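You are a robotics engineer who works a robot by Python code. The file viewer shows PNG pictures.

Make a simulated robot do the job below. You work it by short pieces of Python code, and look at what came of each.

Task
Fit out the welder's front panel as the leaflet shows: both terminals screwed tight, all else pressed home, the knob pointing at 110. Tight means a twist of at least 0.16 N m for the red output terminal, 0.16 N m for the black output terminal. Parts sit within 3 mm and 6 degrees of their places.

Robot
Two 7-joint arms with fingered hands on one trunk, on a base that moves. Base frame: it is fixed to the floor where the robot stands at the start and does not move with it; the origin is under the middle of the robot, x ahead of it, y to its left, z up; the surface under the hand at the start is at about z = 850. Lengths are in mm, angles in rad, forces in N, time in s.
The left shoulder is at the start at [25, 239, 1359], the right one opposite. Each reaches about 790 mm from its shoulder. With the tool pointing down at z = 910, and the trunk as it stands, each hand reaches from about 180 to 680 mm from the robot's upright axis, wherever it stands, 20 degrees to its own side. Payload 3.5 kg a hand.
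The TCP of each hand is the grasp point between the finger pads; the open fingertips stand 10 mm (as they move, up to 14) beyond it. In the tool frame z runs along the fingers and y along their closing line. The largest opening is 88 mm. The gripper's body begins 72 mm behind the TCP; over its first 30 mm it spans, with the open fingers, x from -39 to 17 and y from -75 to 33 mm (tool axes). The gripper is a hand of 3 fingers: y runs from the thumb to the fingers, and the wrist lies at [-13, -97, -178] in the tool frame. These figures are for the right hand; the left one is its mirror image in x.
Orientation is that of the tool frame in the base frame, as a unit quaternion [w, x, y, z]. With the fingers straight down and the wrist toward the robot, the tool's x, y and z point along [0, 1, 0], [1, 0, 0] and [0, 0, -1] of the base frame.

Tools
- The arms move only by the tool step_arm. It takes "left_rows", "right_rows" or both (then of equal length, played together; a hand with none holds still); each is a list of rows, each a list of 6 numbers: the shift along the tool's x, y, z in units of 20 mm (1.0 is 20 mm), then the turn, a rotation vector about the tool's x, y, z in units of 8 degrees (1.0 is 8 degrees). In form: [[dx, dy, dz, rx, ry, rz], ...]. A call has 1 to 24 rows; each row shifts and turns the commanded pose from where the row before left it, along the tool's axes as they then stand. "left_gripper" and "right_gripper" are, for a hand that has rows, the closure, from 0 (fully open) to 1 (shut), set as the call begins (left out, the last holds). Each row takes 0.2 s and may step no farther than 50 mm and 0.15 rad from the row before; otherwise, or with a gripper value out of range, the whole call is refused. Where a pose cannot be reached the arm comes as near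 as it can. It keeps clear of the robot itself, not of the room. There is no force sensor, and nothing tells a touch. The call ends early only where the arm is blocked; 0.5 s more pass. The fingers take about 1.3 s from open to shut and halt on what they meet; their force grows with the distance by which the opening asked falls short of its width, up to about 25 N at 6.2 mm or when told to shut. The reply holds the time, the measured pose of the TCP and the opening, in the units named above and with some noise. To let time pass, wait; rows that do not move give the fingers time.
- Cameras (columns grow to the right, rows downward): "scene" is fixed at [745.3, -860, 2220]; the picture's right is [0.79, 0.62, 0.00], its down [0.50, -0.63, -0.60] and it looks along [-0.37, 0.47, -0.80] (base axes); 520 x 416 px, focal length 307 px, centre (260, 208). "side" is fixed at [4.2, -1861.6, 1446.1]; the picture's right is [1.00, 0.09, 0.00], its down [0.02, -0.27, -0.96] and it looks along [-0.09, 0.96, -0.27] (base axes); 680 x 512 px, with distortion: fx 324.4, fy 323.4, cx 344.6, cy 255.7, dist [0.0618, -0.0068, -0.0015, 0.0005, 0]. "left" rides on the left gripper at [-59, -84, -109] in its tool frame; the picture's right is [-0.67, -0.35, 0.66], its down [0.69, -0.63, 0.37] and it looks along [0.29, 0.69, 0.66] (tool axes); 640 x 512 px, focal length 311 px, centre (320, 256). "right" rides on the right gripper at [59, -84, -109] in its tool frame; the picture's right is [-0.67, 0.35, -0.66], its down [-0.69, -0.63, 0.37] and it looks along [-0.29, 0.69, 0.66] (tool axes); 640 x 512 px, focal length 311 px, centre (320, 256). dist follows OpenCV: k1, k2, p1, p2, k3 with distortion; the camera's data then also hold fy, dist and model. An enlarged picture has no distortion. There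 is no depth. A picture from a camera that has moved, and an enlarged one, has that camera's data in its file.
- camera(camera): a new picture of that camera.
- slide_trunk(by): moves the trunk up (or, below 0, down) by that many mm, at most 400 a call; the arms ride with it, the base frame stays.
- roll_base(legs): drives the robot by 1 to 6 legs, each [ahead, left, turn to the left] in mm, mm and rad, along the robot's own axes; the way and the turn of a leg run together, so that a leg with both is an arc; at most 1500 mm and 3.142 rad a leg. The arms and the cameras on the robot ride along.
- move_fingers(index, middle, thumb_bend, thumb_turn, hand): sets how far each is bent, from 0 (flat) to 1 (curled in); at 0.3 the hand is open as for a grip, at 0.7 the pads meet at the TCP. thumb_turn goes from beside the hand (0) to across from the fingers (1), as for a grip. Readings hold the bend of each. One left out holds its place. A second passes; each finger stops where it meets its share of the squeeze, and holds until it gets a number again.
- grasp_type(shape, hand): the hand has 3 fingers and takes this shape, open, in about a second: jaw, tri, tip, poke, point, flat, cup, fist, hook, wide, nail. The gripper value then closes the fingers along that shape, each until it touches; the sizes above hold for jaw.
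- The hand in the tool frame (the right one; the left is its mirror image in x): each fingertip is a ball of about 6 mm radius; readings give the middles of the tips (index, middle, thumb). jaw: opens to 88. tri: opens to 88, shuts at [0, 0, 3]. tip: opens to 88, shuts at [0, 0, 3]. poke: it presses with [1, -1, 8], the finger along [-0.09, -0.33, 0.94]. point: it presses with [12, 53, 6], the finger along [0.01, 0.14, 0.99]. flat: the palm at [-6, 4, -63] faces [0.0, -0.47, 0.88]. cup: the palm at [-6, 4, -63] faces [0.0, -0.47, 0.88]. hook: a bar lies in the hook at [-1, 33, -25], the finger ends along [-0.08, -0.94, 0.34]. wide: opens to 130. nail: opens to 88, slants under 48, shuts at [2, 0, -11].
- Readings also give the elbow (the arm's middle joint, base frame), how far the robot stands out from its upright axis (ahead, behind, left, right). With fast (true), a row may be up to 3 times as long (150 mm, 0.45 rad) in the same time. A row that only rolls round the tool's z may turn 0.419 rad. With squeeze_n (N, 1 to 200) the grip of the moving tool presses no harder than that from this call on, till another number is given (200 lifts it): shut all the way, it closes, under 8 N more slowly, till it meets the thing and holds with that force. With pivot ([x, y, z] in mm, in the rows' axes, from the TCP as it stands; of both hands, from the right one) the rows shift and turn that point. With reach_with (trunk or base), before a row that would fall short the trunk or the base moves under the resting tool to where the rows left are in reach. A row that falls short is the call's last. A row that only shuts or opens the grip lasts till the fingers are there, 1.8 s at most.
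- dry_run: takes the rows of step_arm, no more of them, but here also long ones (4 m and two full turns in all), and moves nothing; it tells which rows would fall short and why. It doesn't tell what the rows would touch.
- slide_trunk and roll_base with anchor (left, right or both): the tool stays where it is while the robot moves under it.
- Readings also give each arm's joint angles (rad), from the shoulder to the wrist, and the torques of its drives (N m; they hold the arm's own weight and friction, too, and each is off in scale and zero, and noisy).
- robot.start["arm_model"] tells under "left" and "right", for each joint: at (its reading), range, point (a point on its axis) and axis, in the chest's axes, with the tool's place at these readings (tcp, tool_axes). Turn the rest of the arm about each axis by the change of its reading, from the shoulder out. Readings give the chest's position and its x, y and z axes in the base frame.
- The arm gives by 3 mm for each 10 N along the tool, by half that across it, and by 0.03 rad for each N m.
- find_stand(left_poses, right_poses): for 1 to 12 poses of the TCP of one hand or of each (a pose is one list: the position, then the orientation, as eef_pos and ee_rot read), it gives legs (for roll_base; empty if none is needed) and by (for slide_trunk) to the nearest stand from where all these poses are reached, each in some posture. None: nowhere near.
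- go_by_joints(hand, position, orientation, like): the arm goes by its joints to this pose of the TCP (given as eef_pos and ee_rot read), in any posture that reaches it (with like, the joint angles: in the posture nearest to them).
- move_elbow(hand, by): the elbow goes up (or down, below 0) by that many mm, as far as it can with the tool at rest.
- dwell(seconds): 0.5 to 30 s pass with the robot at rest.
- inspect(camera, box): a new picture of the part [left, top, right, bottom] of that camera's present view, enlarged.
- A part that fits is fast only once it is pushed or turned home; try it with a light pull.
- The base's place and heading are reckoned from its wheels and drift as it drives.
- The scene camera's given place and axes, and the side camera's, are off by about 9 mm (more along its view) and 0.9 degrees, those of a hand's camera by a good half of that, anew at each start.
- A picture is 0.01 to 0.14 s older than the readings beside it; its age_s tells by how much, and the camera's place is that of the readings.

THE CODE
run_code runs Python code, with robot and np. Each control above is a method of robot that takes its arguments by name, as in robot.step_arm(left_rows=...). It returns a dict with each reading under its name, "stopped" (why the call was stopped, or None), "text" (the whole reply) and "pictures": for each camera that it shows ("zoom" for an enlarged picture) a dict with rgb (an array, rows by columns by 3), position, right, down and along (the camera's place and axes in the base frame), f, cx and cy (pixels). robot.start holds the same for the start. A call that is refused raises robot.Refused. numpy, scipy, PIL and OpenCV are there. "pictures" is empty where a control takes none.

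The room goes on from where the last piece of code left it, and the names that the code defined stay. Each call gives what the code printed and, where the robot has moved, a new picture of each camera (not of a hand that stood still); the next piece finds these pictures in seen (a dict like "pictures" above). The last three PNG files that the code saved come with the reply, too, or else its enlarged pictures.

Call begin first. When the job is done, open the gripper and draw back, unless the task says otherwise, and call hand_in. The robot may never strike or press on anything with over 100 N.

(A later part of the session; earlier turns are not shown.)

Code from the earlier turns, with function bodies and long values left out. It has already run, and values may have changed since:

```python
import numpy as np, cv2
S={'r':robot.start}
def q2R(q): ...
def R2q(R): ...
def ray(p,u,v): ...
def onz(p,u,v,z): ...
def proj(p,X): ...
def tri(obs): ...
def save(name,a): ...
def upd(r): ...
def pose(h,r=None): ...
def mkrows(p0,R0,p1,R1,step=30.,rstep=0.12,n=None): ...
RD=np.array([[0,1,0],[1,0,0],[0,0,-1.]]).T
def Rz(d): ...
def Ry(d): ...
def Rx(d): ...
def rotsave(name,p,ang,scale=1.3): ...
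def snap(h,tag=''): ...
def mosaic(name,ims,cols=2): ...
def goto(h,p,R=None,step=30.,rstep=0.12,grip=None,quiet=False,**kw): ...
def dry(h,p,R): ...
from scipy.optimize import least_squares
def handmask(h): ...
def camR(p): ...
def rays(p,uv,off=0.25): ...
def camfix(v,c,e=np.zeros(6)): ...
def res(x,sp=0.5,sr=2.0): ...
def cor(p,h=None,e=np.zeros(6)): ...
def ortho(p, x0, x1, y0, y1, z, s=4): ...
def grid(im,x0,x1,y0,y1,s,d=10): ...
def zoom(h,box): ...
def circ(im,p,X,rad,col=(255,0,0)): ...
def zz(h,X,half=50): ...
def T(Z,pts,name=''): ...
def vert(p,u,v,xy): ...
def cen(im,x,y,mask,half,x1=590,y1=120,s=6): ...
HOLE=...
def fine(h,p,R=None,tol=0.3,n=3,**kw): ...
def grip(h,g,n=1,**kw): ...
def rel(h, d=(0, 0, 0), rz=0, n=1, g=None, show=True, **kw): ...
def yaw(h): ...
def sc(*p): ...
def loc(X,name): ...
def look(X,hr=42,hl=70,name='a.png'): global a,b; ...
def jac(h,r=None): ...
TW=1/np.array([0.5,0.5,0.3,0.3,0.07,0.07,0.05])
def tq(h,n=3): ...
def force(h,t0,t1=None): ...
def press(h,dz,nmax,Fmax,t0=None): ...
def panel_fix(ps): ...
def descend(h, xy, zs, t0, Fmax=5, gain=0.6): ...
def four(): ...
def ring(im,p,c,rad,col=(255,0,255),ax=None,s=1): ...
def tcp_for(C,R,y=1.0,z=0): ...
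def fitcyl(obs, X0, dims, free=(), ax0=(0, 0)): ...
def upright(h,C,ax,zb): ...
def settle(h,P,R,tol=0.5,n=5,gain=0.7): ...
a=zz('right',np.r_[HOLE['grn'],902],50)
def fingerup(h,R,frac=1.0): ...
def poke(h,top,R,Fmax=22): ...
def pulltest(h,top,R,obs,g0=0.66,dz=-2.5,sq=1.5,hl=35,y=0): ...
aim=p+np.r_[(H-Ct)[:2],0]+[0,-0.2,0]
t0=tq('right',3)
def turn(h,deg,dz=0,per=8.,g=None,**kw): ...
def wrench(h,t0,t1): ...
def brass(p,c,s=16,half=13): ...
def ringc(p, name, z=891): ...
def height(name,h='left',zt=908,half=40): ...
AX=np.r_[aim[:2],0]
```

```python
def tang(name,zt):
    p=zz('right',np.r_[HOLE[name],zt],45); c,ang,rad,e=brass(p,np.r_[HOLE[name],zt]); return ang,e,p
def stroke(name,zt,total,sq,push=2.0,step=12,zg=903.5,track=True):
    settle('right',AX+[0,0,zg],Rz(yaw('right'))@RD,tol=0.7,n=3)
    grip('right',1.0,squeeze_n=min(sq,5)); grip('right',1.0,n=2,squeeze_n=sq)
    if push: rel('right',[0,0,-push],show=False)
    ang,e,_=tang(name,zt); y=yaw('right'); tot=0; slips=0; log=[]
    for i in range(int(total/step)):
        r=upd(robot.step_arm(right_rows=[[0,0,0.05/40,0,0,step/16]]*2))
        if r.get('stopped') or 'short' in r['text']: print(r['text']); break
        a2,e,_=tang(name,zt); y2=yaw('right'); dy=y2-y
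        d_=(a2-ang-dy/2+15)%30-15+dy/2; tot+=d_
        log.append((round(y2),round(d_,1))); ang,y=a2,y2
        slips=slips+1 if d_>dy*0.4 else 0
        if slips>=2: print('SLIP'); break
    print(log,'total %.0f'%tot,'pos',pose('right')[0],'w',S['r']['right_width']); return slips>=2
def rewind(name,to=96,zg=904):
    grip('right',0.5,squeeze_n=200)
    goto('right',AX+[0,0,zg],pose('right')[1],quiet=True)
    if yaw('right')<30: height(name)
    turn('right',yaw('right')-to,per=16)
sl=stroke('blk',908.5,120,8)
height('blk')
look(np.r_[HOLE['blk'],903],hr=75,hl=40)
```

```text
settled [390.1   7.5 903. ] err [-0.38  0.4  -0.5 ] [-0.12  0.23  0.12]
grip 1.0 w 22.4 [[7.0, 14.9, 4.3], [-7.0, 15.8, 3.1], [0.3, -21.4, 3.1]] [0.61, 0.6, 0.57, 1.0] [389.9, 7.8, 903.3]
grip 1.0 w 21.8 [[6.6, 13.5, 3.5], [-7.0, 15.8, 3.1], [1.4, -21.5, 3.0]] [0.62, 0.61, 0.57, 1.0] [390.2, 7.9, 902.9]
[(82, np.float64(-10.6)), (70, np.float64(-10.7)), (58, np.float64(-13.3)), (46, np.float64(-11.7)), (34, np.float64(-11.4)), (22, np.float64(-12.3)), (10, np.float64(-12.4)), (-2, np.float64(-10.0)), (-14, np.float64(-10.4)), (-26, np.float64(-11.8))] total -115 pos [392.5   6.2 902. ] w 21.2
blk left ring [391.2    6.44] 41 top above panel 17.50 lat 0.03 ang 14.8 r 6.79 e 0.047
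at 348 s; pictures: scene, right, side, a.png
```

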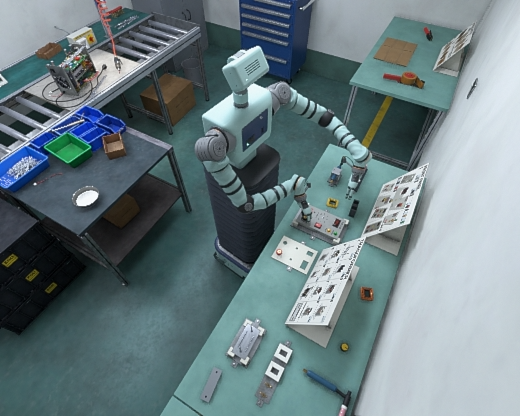

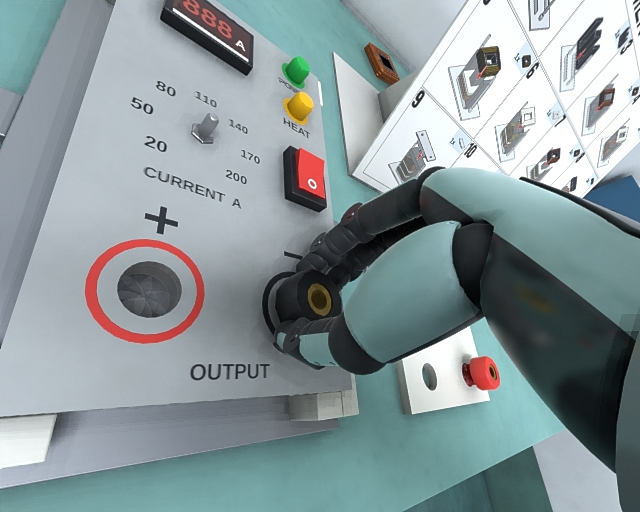

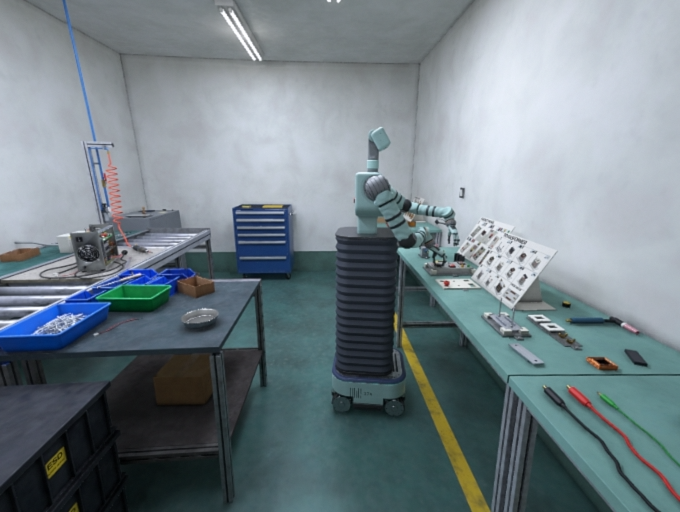

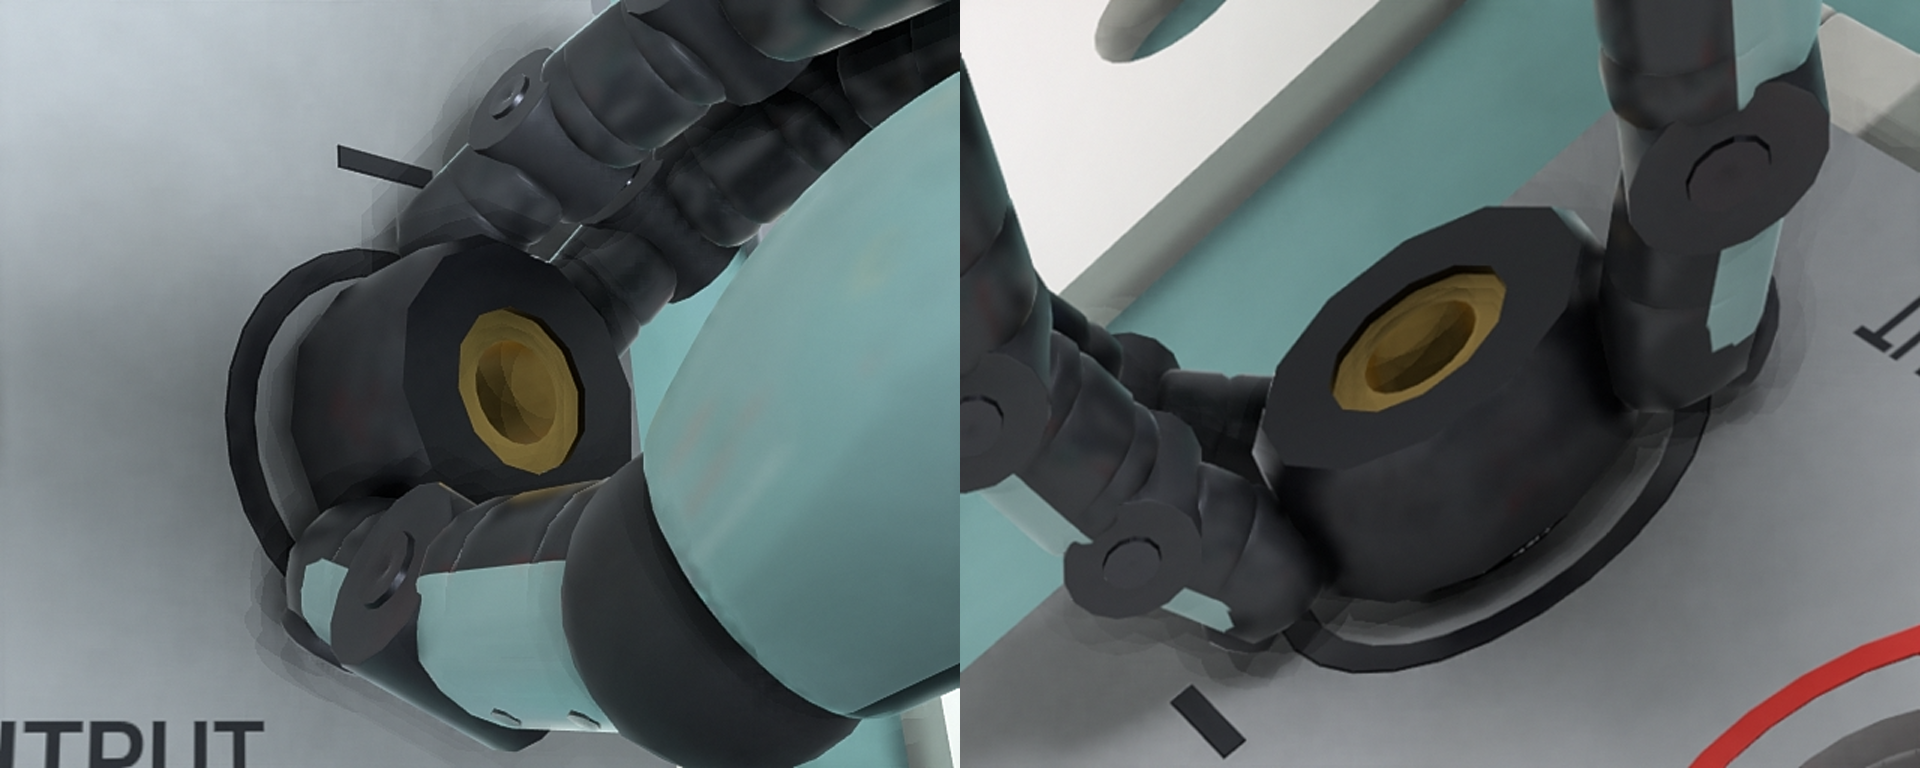

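```python
import time; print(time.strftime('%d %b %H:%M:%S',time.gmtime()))
zt=908.5
for i in range(4):
    rewind('blk'); sl=stroke('blk',zt,120,8); _,hh,_=height('blk'); zt=891+hh
    if sl: break
look(np.r_[HOLE['blk'],903],hr=75,hl=40)
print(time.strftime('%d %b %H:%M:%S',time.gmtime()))
```

```text
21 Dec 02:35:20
grip 0.5 w 44.2 [[7.8, 28.0, 3.0], [-6.7, 27.9, 3.3], [0.0, -29.3, 1.8]] [0.5, 0.5, 0.5, 1.0] [389.1, 6.6, 901.8]
blk left ring [391.22   6.43] 61 top above panel 17.49 lat 0.03 ang 14.6 r 6.80 e 0.042
turn -121.89216632347538 -> [393.    7.2 904.1] yaw 96.0 tilt [0.23 0.01] w 44.3 tips [  7.8  28.   -6.7  27.9   0.  -29.3]
settled [390.    7.2 903.6] err [-0.48  0.1   0.1 ] [-0.1  -0.23  0.  ]
grip 1.0 w 22.9 [[6.2, 14.8, 3.9], [-7.3, 17.1, 3.7], [0.0, -21.5, 3.4]] [0.62, 0.6, 0.57, 1.0] [388.7, 8.3, 902.8]
grip 1.0 w 21.2 [[8.3, 14.0, 3.2], [-6.4, 16.1, 4.4], [-0.3, -21.3, 2.9]] [0.63, 0.6, 0.58, 1.0] [388.7, 8.2, 902.7]
[(84, np.float64(-10.8)), (72, np.float64(-11.7)), (60, np.float64(-11.4)), (48, np.float64(-11.8)), (36, np.float64(-11.9)), (24, np.float64(-12.8)), (12, np.float64(-13.3)), (0, np.float64(-12.0)), (-12, np.float64(-9.0)), (-24, np.float64(-11.7))] total -116 pos [392.3   6.7 902. ] w 21.1
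blk left ring [390.67   8.69] 37 top above panel 17.00 lat 0.04 ang 18.5 r 6.77 e 0.040
grip 0.5 w 43.6 [[6.8, 29.4, 3.6], [-7.4, 28.3, 2.7], [0.1, -28.6, 3.4]] [0.49, 0.5, 0.51, 1.0] [388.5, 8.2, 901.0]
blk left ring [390.71   5.22] 58 top above panel 17.19 lat 0.01 ang 18.3 r 6.81 e 0.041
turn -119.92343077896464 -> [391.8   6.6 904.1] yaw 95.7 tilt [0.11 0.12] w 43.8 tips [  7.4  27.4  -7.4  28.3  -0.2 -28.8]
settled [390.8   7.  903.4] err [ 0.32 -0.1  -0.1 ] [-0.25  0.45 -0.  ]
grip 1.0 w 23.8 [[6.3, 15.7, 3.3], [-7.5, 17.1, 4.1], [-0.2, -20.3, 1.6]] [0.61, 0.6, 0.58, 1.0] [390.6, 6.8, 903.1]
grip 1.0 w 23.3 [[6.3, 15.7, 3.3], [-8.5, 16.8, 4.4], [-0.2, -20.3, 1.6]] [0.61, 0.6, 0.58, 1.0] [390.6, 6.9, 903.1]
[(84, np.float64(-8.3)), (72, np.float64(-11.1)), (60, np.float64(-13.5)), (48, np.float64(-13.0)), (36, np.float64(-10.5)), (24, np.float64(-12.1)), (12, np.float64(-12.3)), (0, np.float64(-11.6)), (-12, np.float64(-11.1)), (-24, np.float64(-12.0))] total -116 pos [390.6   6.9 900.9] w 22.3
blk left ring [390.61   5.63] 41 top above panel 16.72 lat 0.02 ang 24.6 r 6.81 e 0.045
grip 0.5 w 44.5 [[7.6, 28.0, 2.8], [-7.6, 28.4, 2.9], [0.1, -29.1, 2.3]] [0.5, 0.5, 0.5, 1.0] [390.2, 7.1, 900.8]
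blk left ring [390.65   5.74] 61 top above panel 16.69 lat 0.04 ang 23.5 r 6.80 e 0.045
turn -120.33726178601695 -> [391.6   6.4 903.8] yaw 96.0 tilt [ 0.12 -0.11] w 44.5 tips [  7.6  28.   -7.6  28.4   0.1 -29.1]
settled [390.5   6.8 904.1] err [ 0.02 -0.3   0.6 ] [-0.23 -0.01  0.  ]
grip 1.0 w 23.7 [[7.1, 16.3, 2.8], [-7.1, 17.3, 3.5], [-0.3, -19.7, 3.3]] [0.61, 0.6, 0.59, 1.0] [390.2, 7.0, 904.3]
grip 1.0 w 24.3 [[7.5, 15.9, 2.2], [-7.1, 17.3, 3.5], [-0.8, -18.7, 1.7]] [0.61, 0.6, 0.58, 1.0] [390.4, 6.9, 904.0]
[(84, np.float64(-9.6)), (72, np.float64(-13.4)), (60, np.float64(-11.9)), (48, np.float64(-12.4)), (36, np.float64(-12.2)), (24, np.float64(-12.1)), (12, np.float64(-11.0)), (0, np.float64(-12.7)), (-12, np.float64(-13.5)), (-24, np.float64(-11.5))] total -120 pos [391.3   7.4 902.8] w 23.9
blk left ring [390.52   6.38] 43 top above panel 16.20 lat 0.02 ang 22.7 r 6.78 e 0.042
grip 0.5 w 44.5 [[6.9, 28.2, 3.1], [-7.6, 28.5, 3.1], [0.6, -28.2, 2.6]] [0.5, 0.5, 0.5, 1.0] [389.7, 8.2, 902.3]
blk left ring [390.58   6.27] 50 top above panel 16.20 lat 0.06 ang 22.9 r 6.77 e 0.044
turn -119.82869503250265 -> [391.    5.1 903.8] yaw 96.1 tilt [-0.23  0.1 ] w 44.4 tips [  6.9  28.2  -7.6  28.5   0.6 -28.2]
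settled [390.7   6.8 904. ] err [ 0.22 -0.3   0.5 ] [-0.01  0.23  0.  ]
grip 1.0 w 24.1 [[8.5, 16.2, 3.3], [-7.4, 17.5, 4.7], [0.6, -19.9, 1.3]] [0.6, 0.6, 0.58, 1.0] [390.6, 7.0, 904.0]
grip 1.0 w 23.5 [[8.5, 16.2, 3.3], [-7.0, 16.1, 2.9], [0.6, -19.9, 1.3]] [0.61, 0.6, 0.58, 1.0] [390.7, 6.9, 903.8]
[(84, np.float64(-9.6)), (72, np.float64(-13.1)), (60, np.float64(-11.9)), (48, np.float64(-12.9)), (36, np.float64(-11.8)), (24, np.float64(-10.5)), (12, np.float64(-12.6)), (0, np.float64(-12.6)), (-12, np.float64(-12.8)), (-24, np.float64(-13.3))] total -121 pos [391.5   6.2 901.1] w 24.5
blk left ring [389.19   8.67] 33 top above panel 15.57 lat 0.06 ang 21.6 r 6.73 e 0.040
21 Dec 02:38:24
at 414 s; pictures: scene, right, side, a.png
```

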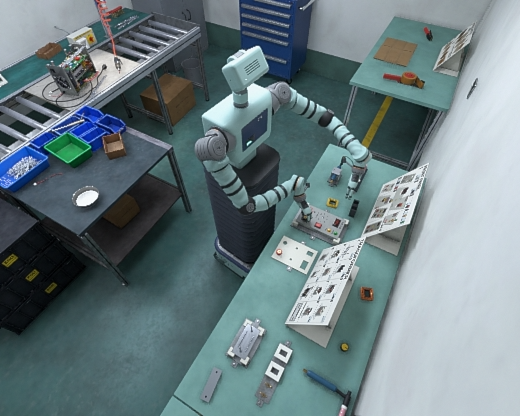

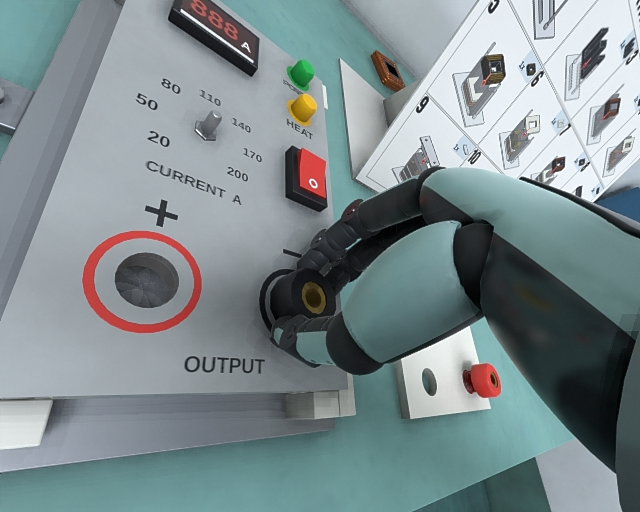

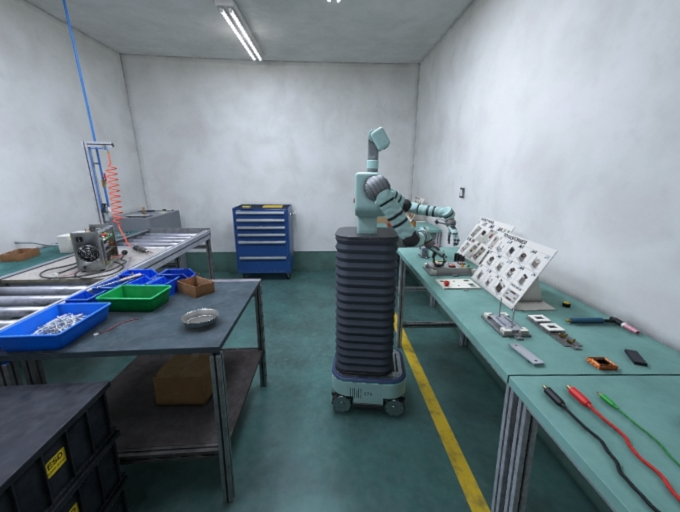

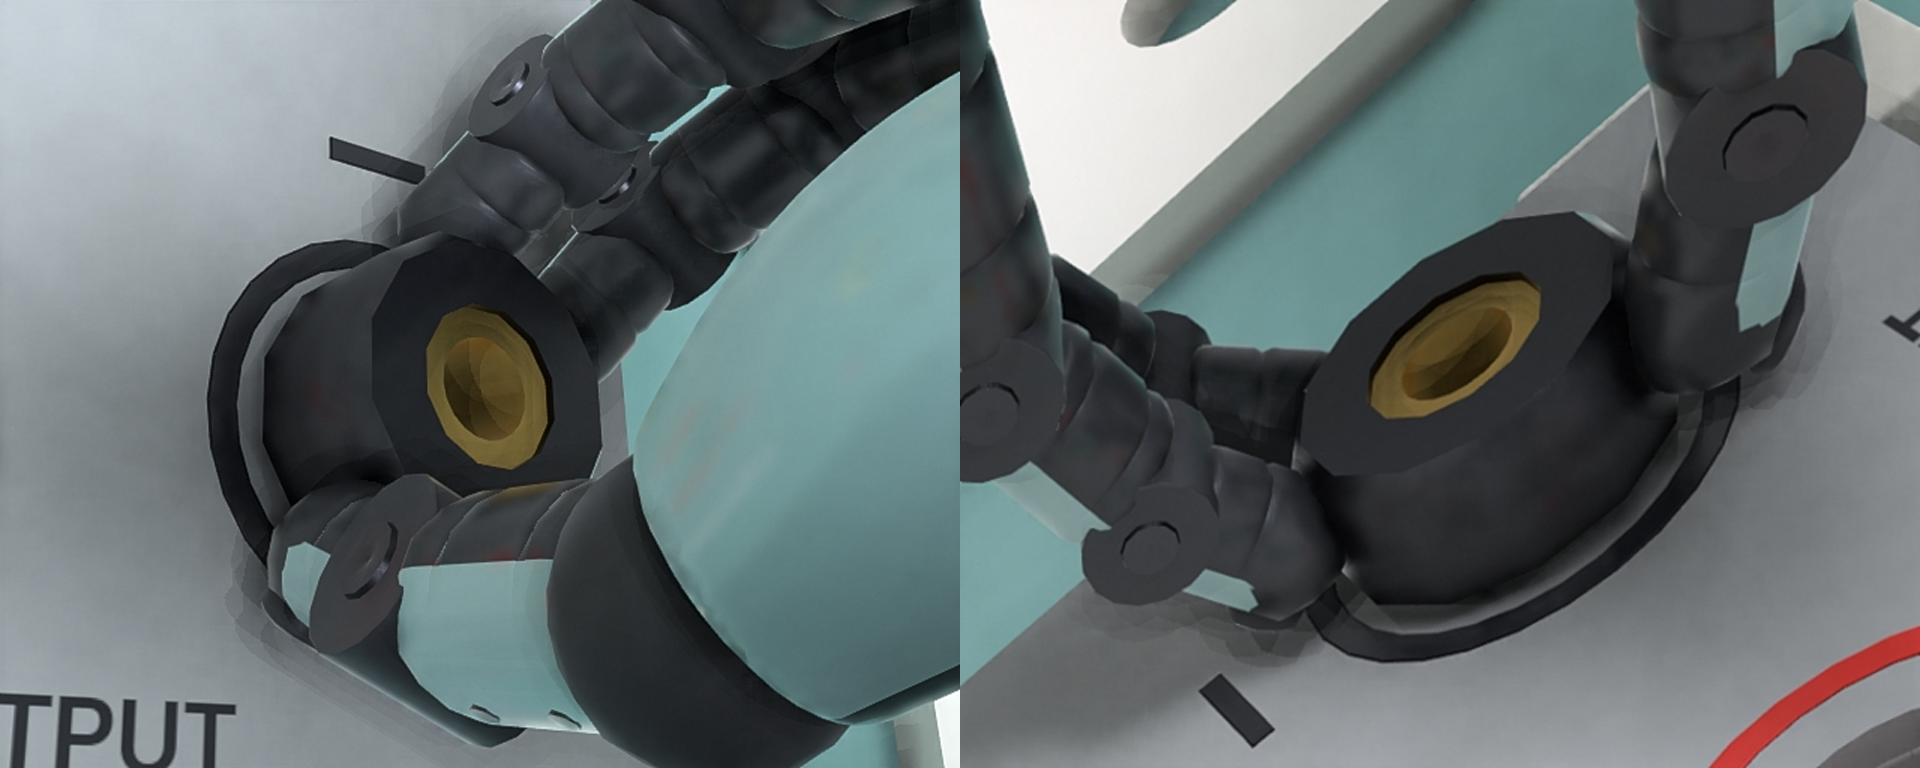

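```python
def grip(h,g,n=1,show=False,**kw):
    r=upd(robot.step_arm(**{h+'_rows':[[0]*6]*n,h+'_gripper':g},**kw))
    if show: print('grip',g,'w',r[h+'_width'],r[h+'_fingertips'],r[h+'_eef_pos'])
    return r
for i in range(4):
    rewind('blk'); sl=stroke('blk',zt,120,8,push=1.0,zg=902.8); _,hh,_=height('blk'); zt=891+hh
    if sl: break
look(np.r_[HOLE['blk'],903],hr=75,hl=40)
```

```text
blk left ring [389.06   8.62] 41 top above panel 15.55 lat 0.02 ang 22.0 r 6.73 e 0.040
turn -120.08204366745191 -> [390.9   7.8 903.4] yaw 96.1 tilt [ 0.14 -0.45] w 43.2 tips [  7.5  28.1  -7.   27.7  -0.2 -28.7]
settled [390.6   7.4 902.2] err [ 0.12  0.3  -0.6 ] [-0.02  0.34 -0.11]
[(84, np.float64(-9.6)), (72, np.float64(-11.8)), (60, np.float64(-12.3)), (48, np.float64(-13.0)), (36, np.float64(-12.9)), (24, np.float64(-11.7)), (12, np.float64(-13.2)), (0, np.float64(-11.1)), (-12, np.float64(-12.4)), (-24, np.float64(-10.0))] total -118 pos [391.3   4.9 901.2] w 24.4
blk left ring [391.21   6.72] 40 top above panel 15.11 lat 0.02 ang 24.9 r 6.72 e 0.043
blk left ring [390.91   6.49] 65 top above panel 15.08 lat 0.01 ang 23.4 r 6.72 e 0.043
turn -120.08245109434841 -> [390.6   8.5 904. ] yaw 96.1 tilt [0.22 0.24] w 43.7 tips [  8.6  28.2  -6.5  28.    0.4 -30. ]
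settled [390.5   7.  902.1] err [ 0.02 -0.1  -0.7 ] [-0.13  0.34 -0.11]
[(84, np.float64(-10.2)), (72, np.float64(-14.0)), (60, np.float64(-9.7)), (48, np.float64(-13.7)), (36, np.float64(-11.8)), (24, np.float64(-11.5)), (12, np.float64(-11.9)), (0, np.float64(-12.8)), (-12, np.float64(-12.1)), (-24, np.float64(-12.0))] total -120 pos [391.8   6.1 902.7] w 21.2
blk left ring [390.95   7.04] 39 top above panel 14.59 lat 0.00 ang 23.4 r 6.70 e 0.044
blk left ring [390.9    6.96] 66 top above panel 14.58 lat 0.00 ang 23.0 r 6.71 e 0.047
turn -119.82759478380751 -> [389.    8.6 903.5] yaw 96.1 tilt [-0.11 -0.01] w 44.2 tips [  8.5  28.5  -6.9  27.9   0.3 -28.7]
settled [390.3   7.  902.7] err [-0.18 -0.1  -0.1 ] [-0.13  0.22 -0.11]
[(84, np.float64(-9.2)), (72, np.float64(-11.0)), (60, np.float64(-13.7)), (48, np.float64(-11.9)), (36, np.float64(-11.4)), (24, np.float64(-13.4)), (12, np.float64(-13.6)), (0, np.float64(-10.1)), (-12, np.float64(-12.2)), (-24, np.float64(-12.4))] total -119 pos [391.8   6.6 901.9] w 19.5
blk left ring [390.87   7.36] 37 top above panel 14.10 lat 0.02 ang 24.7 r 6.69 e 0.043
blk left ring [390.81   7.29] 62 top above panel 14.10 lat 0.02 ang 25.7 r 6.69 e 0.041
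turn -119.98643449680691 -> [392.7   6.  905.5] yaw 96.0 tilt [-0.36  0.21] w 43.9 tips [  7.6  28.   -7.4  28.   -0.4 -28.9]
settled [390.    7.1 903.6] err [-0.48  0.    0.8 ] [-0.35  0.1   0.  ]
SLIP
[(84, np.float64(-10.8)), (72, np.float64(-13.0)), (60, np.float64(-11.3)), (48, np.float64(-12.0)), (36, np.float64(-6.6)), (24, np.float64(-3.2)), (13, np.float64(-5.5)), (0, np.float64(-3.8)), (-12, np.float64(0.9))] total -65 pos [391.3  10.1 902. ] w 20.3
blk left ring [391.06   6.59] 31 top above panel 13.81 lat 0.04 ang 20.6 r 6.66 e 0.042
at 477 s; pictures: scene, right, side, a.png
```

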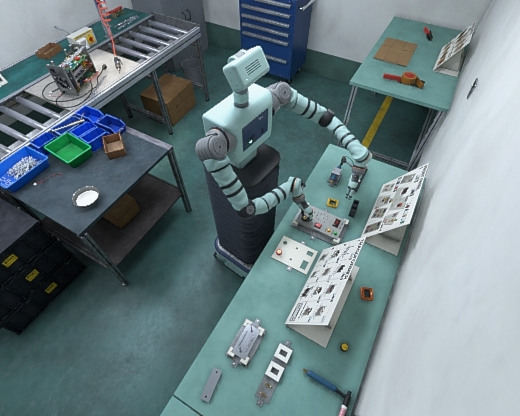

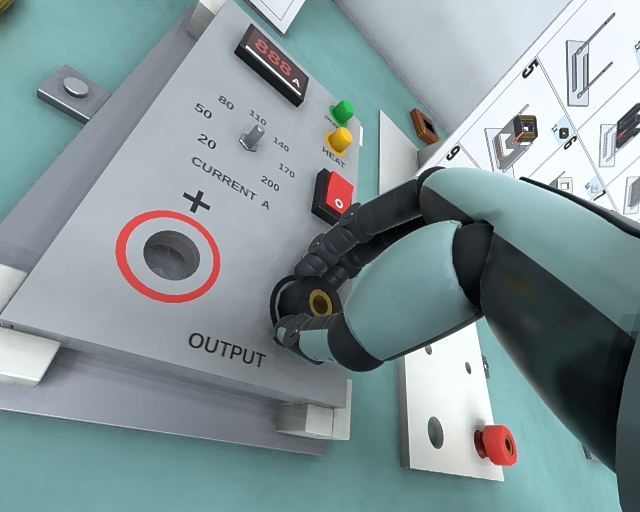

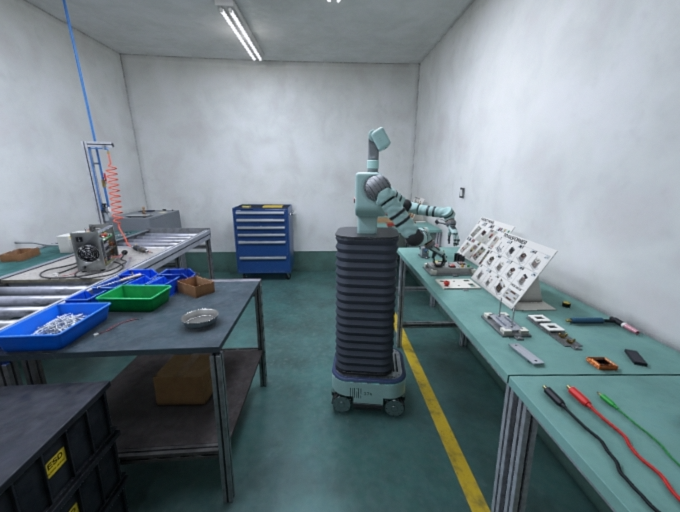

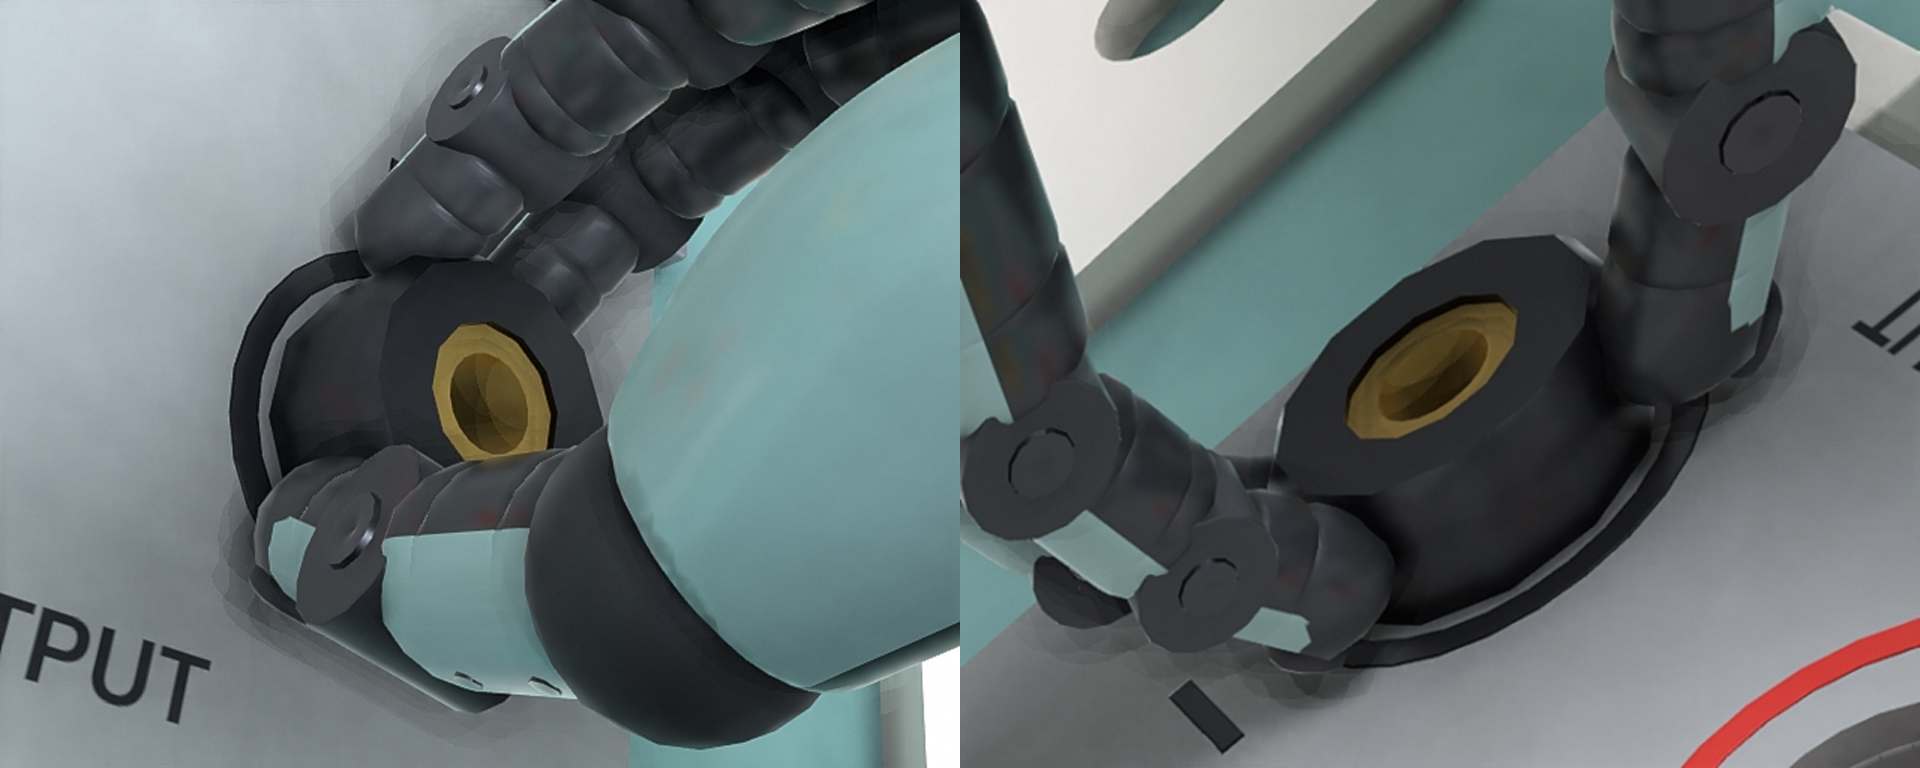

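```python
def tqs(h,n):
    return np.array([upd(robot.dwell(seconds=0.5))[h+'_joint torques'] for i in range(n)])
def twist(name,n=14):
    t1=tqs('right',n); p1=pose('right')[0]; ang1=tang(name,904.8)[0]
    grip('right',0.5,squeeze_n=200); upd(robot.dwell(seconds=0.5))
    t0=tqs('right',n); ang0=tang(name,904.8)[0]
    J,_=jac('right'); d=t1.mean(0)-t0.mean(0); sd=np.sqrt((t1.var(0)+t0.var(0))/n+ (np.array([.15,.15,.1,.1,.015,.015,.015]))**2)
    A=J/sd[:,None]; W=np.linalg.lstsq(A,-d/sd,rcond=None)[0]; Cv=np.linalg.inv(A.T@A)
    A4=A[:,[0,1,2,5]]; W4=np.linalg.lstsq(A4,-d/sd,rcond=None)[0]; C4=np.linalg.inv(A4.T@A4)
    off=(np.r_[HOLE[name],0]-p1)/1000
    print('dtq',d,'noise',t1.std(0)); print('W6',W,'sd',np.sqrt(np.diag(Cv))); print('W4',W4,'sd',np.sqrt(np.diag(C4)),'res',A4@W4+d/sd)
    print('Mz about axis',W[5]-(off[0]*W[1]-off[1]*W[0]),'ang',ang1,ang0,'moved',pose('right')[0]-p1)
twist('blk'); print(jac('right')[0]); height('blk')
```

```text
dtq [-2.37  4.   -1.06 -1.45  0.7  -1.59 -0.21] noise [0.05 0.21 0.03 0.08 0.01 0.05 0.01]
W6 [ 6.77  9.33 -3.15  0.27 -0.2   0.39] sd [0.41 0.6  0.39 0.11 0.06 0.07]
W4 [ 7.99 10.76 -3.47  0.23] sd [0.21 0.12 0.3  0.02] res [ 4.4  -0.42 -0.34 -1.65  1.16 -0.34 -0.03]
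Mz about axis 0.36915355360550683 ang 19.662361393197678 19.85690010328621 moved [-2.  -3.2  0.3]
[[ 0.38  0.11  0.36  0.   -0.95  0.3 ]
 [ 0.22 -0.57 -0.13 -0.8  -0.18 -0.57]
 [ 0.26 -0.02  0.2   0.59 -0.16 -0.79]
 [-0.13  0.28  0.23  0.78 -0.15  0.61]
 [-0.17  0.03 -0.1   0.23  0.97 -0.05]
 [-0.05  0.17 -0.04  0.96  0.29  0.03]
 [ 0.02  0.03  0.01  0.59 -0.13 -0.79]]
blk left ring [390.2    7.29] 61 top above panel 13.75 lat 0.03 ang 20.7 r 6.64 e 0.045
at 494 s; pictures: scene, right, side, 1070_zoom.png, 1088_zoom.png, 1090_zoom.png
```

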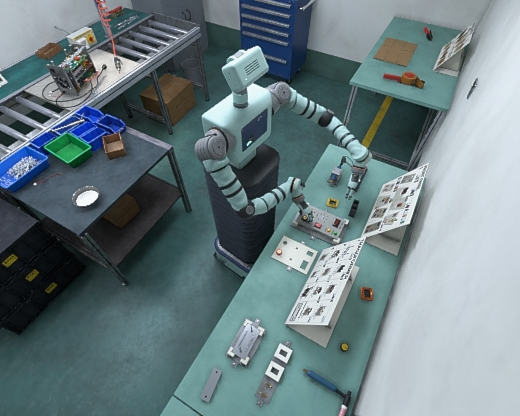

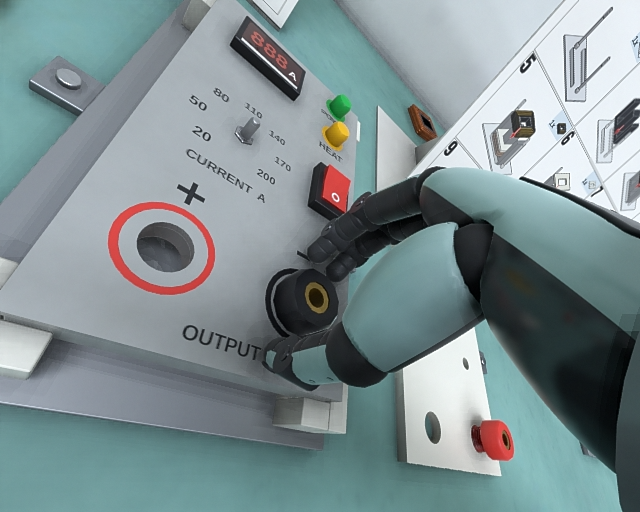

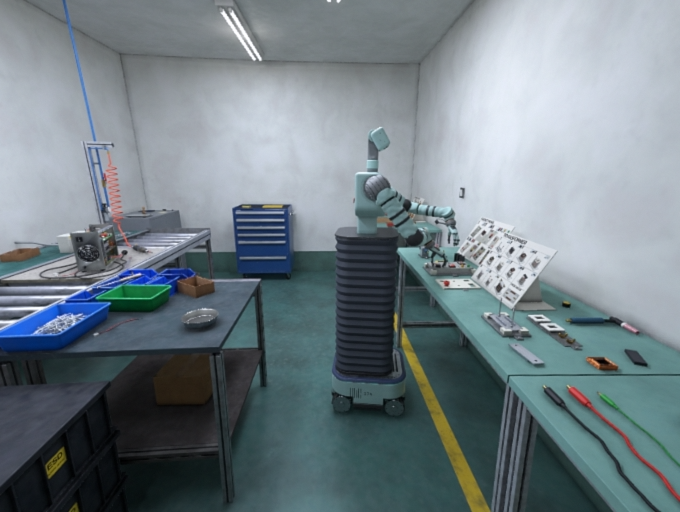

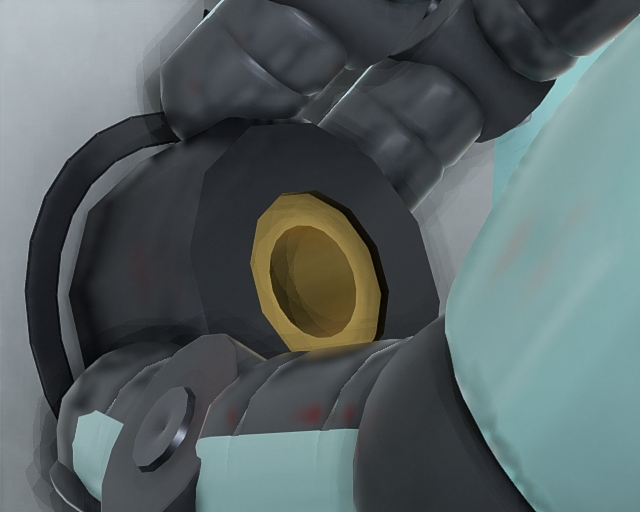

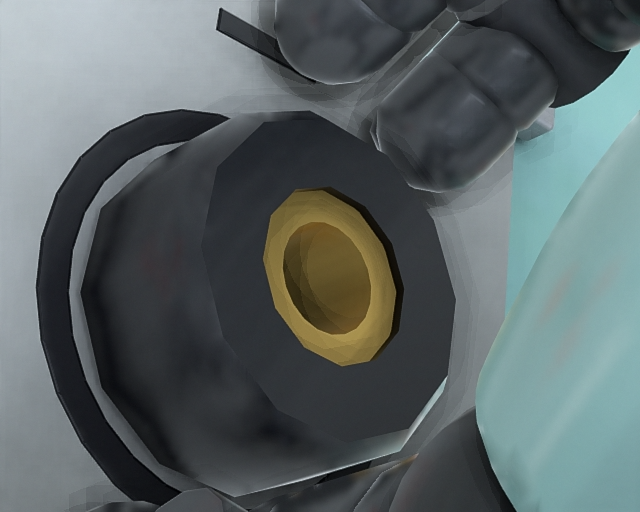

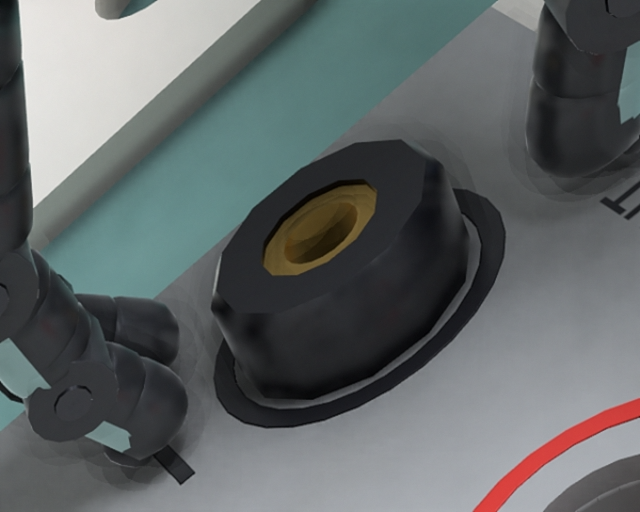

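```python
def west(d,sd0=np.array([.2,.2,.12,.12,.03,.03,.02])):
    J,_=jac('right'); A=J/sd0[:,None]; lam=np.diag([0,0,0,1/0.06,1/0.06,0])
    M=np.vstack([A,lam]); W=np.linalg.lstsq(M,np.r_[-d/sd0,np.zeros(6)],rcond=None)[0]
    return W,np.sqrt(np.linalg.inv(M.T@M)[5,5])
def rot5(step): return upd(robot.step_arm(right_rows=[[0,0,0,0,0,step/16]]*2))
def baseline(y0,n,step=5,zg=902.3):
    grip('right',0.5,squeeze_n=200)
    turn('right',yaw('right')-y0-6,per=16); settle('right',AX+[0,0,zg+1],Rz(y0+6)@RD,tol=0.8,n=2); rot5(6)
    B=[(yaw('right'),tqs('right',4).mean(0))]
    for i in range(n):
        rot5(step); B.append((yaw('right'),tqs('right',4).mean(0)))
    ys=np.array([b_[0] for b_ in B]); Ts=np.array([b_[1] for b_ in B])
    co=np.polyfit(ys,Ts,2); print('baseline rms',(Ts-np.array([np.polyval(co[:,j],ys) for j in range(7)]).T).std(0)); return co
def tighten(name,co,y0,n,sq,Mmax,step=5,zg=902.3):
    turn('right',yaw('right')-y0,per=16); settle('right',AX+[0,0,zg],Rz(y0)@RD,tol=0.6,n=4)
    a0=tang(name,904.8)[0]
    grip('right',1.0,squeeze_n=5); grip('right',1.0,n=3,squeeze_n=sq)
    for i in range(n+1):
        if i: rot5(step)
        y=yaw('right'); d=tqs('right',4).mean(0)-np.array([np.polyval(co[:,j],y) for j in range(7)])
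        W,sd=west(d); p=pose('right')[0]; off=(AX-p)/1000; M=W[5]-(off[0]*W[1]-off[1]*W[0])
        ang=tang(name,904.8)[0]
        print('yaw %.0f'%y,'F',W[:3],'Mz %.3f sd %.3f'%(M,sd),'dq7 %.2f'%d[6],'turned %.1f'%((a0-ang+8)%30-8),'pos',p,'w',S['r']['right_width'])
        if M>Mmax: break
        if np.linalg.norm(W[:2])>2: rel('right',np.r_[W[:2]*0.12,0],show=False)
co=baseline(55,8)
tighten('blk',co,55,8,14,0.30)
look(np.r_[HOLE['blk'],903],hr=75,hl=40)
```

```text
turn -73.01750723626125 -> [389.5   7.1 901.5] yaw 60.8 tilt [ 0.08 -0.14] w 44.4 tips [  7.2  28.2  -7.3  28.3  -0.2 -28.6]
settled [390.4   7.  903.3] err [-0.08 -0.1   0.  ] [-0.14 -0.08  0.04]
baseline rms [0.03 0.04 0.01 0.02 0.   0.01 0.01]
turn -39.79467085261175 -> [390.6   6.4 904.6] yaw 54.8 tilt [-0.03 -0.11] w 44.4 tips [  7.2  28.2  -7.3  28.3  -0.2 -28.6]
settled [391.7   7.7 903.2] err [1.22 0.6  0.9 ] [-0.25 -0.04 -0.17]
yaw 55 F [ 0.07  1.41 -0.01] Mz 0.035 sd 0.040 dq7 -0.04 turned 0.8 pos [391.6   8.2 903.4] w 21.4
yaw 50 F [ 0.9   3.98 -1.76] Mz 0.089 sd 0.039 dq7 -0.05 turned 0.2 pos [391.6   8.2 903.6] w 20.2
yaw 45 F [ 0.78  3.27 -1.68] Mz 0.133 sd 0.039 dq7 0.02 turned 0.8 pos [391.7   8.8 902.1] w 19.9
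yaw 40 F [ 1.   3.8 -1.4] Mz 0.271 sd 0.039 dq7 0.07 turned 2.7 pos [391.5   9.  901.6] w 21.3
yaw 36 F [ 1.23  2.42 -1.98] Mz 0.235 sd 0.038 dq7 0.14 turned 4.2 pos [391.1   8.9 903.1] w 20.3
yaw 30 F [-0.19  0.87 -0.03] Mz 0.275 sd 0.039 dq7 0.16 turned 8.2 pos [390.9   9.6 902.8] w 20.5
yaw 26 F [ 1.17  7.35 -3.07] Mz 0.271 sd 0.038 dq7 -0.09 turned 9.0 pos [391.   11.8 902.6] w 20.9
yaw 20 F [ 0.12  8.76 -3.14] Mz 0.203 sd 0.039 dq7 -0.17 turned 7.9 pos [390.9  12.3 903.4] w 20.3
yaw 15 F [ 1.36  7.26 -3.4 ] Mz 0.197 sd 0.039 dq7 -0.10 turned 8.2 pos [391.5  13.7 902.3] w 20.8
at 555 s; pictures: scene, right, side, a.png
```

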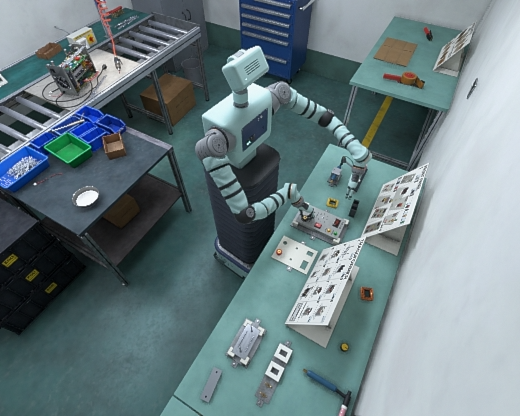

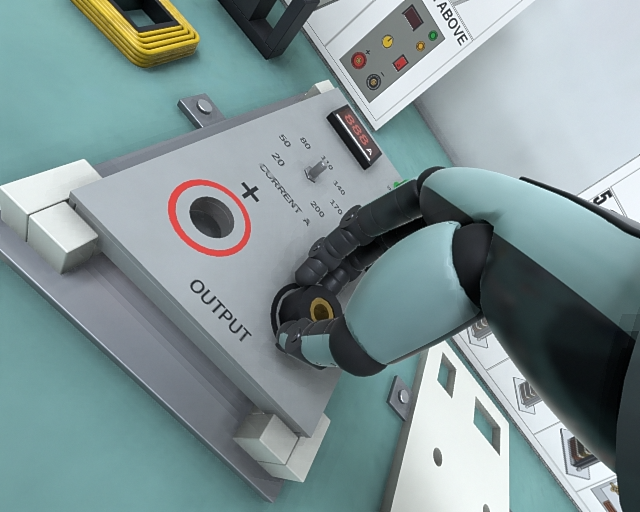

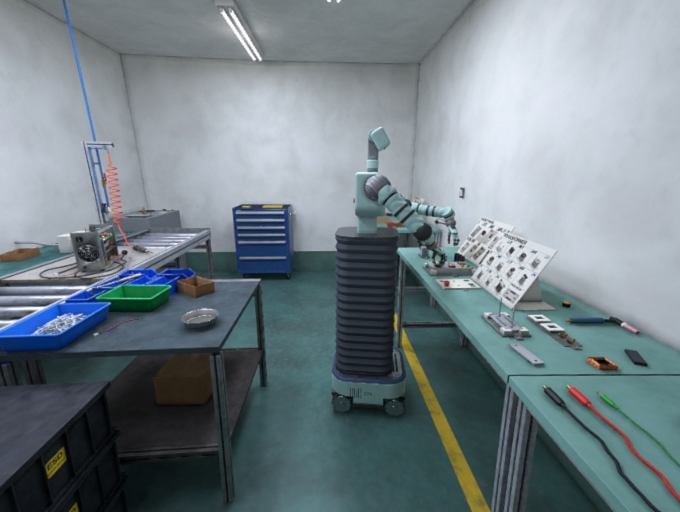

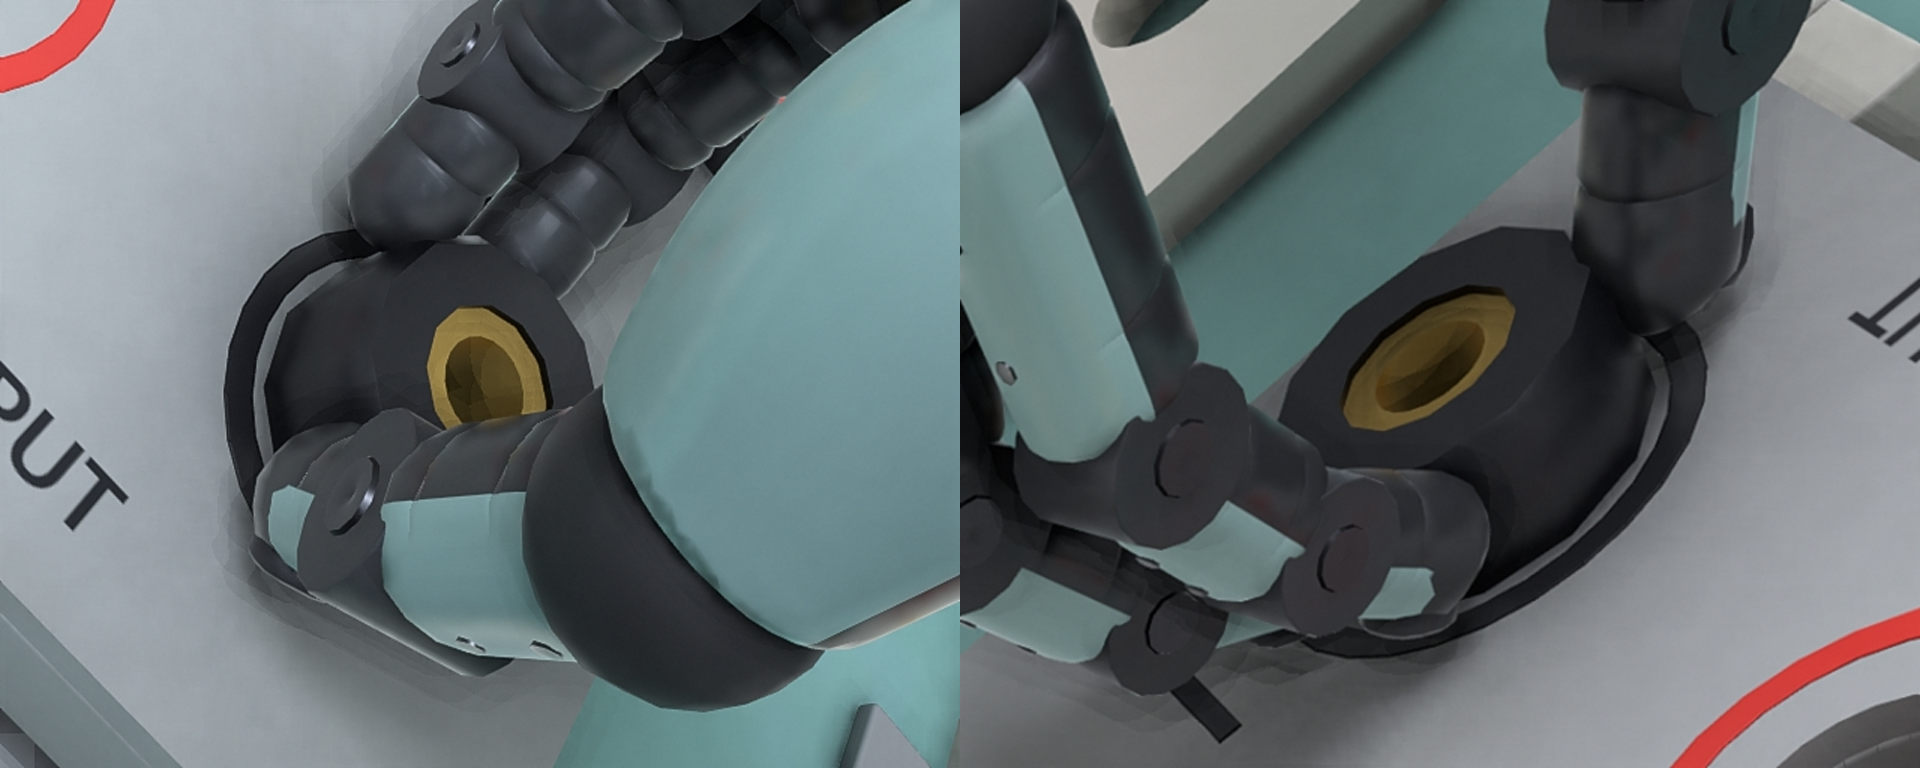

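```python
grip('right',0.5,squeeze_n=200); rel('right',(AX-pose('right')[0])*[1,1,0],show=False)
height('blk')
tighten('blk',co,55,6,18,0.29,zg=901.8)
grip('right',0.5,squeeze_n=200); rel('right',[0,0,40],n=3)
p_,_,_=height('blk'); save('a.png',p_['rgb'])
```

```text
blk left ring [391.19   5.9 ] 55 top above panel 13.91 lat 0.15 ang 12.9 r 6.68 e 0.044
turn -40.046314188259664 -> [391.1   7.  901.9] yaw 54.8 tilt [ 0.04 -0.25] w 42.6 tips [  6.7  27.7  -6.5  28.4   0.2 -29.1]
settled [390.5   7.3 902. ] err [0.02 0.2  0.2 ] [0.36 0.01 0.34]
yaw 55 F [-0.21  0.18 -0.99] Mz 0.045 sd 0.041 dq7 0.02 turned 0.3 pos [390.8   7.3 902. ] w 20.2
yaw 50 F [-0.53  0.32 -1.5 ] Mz 0.067 sd 0.040 dq7 0.05 turned 0.3 pos [390.5   7.4 902.8] w 18.9
yaw 46 F [ 0.36  3.3  -1.18] Mz 0.178 sd 0.039 dq7 0.02 turned 0.4 pos [389.3   8.7 902. ] w 19.4
yaw 40 F [-0.23  6.16 -2.25] Mz 0.258 sd 0.039 dq7 -0.04 turned 0.3 pos [389.2   9.2 903.5] w 19.4
yaw 36 F [ 0.12  3.63 -1.31] Mz 0.252 sd 0.038 dq7 0.06 turned -0.6 pos [388.7   9.  901.5] w 19.7
yaw 31 F [-1.2   5.49 -3.57] Mz 0.366 sd 0.039 dq7 0.07 turned 2.5 pos [389.    9.4 901.7] w 19.7
right [390.5   8.5 942.1] yaw 30.25 tilt [0.07 0.36] w 44.1 tq [8.03, 1.48, 4.3, 1.66, -0.16, 0.04, -0.09]
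blk left ring [392.21   6.14] 66 top above panel 13.91 lat 0.06 ang 8.6 r 6.69 e 0.047
at 581 s; pictures: scene, right, side, a.png
```

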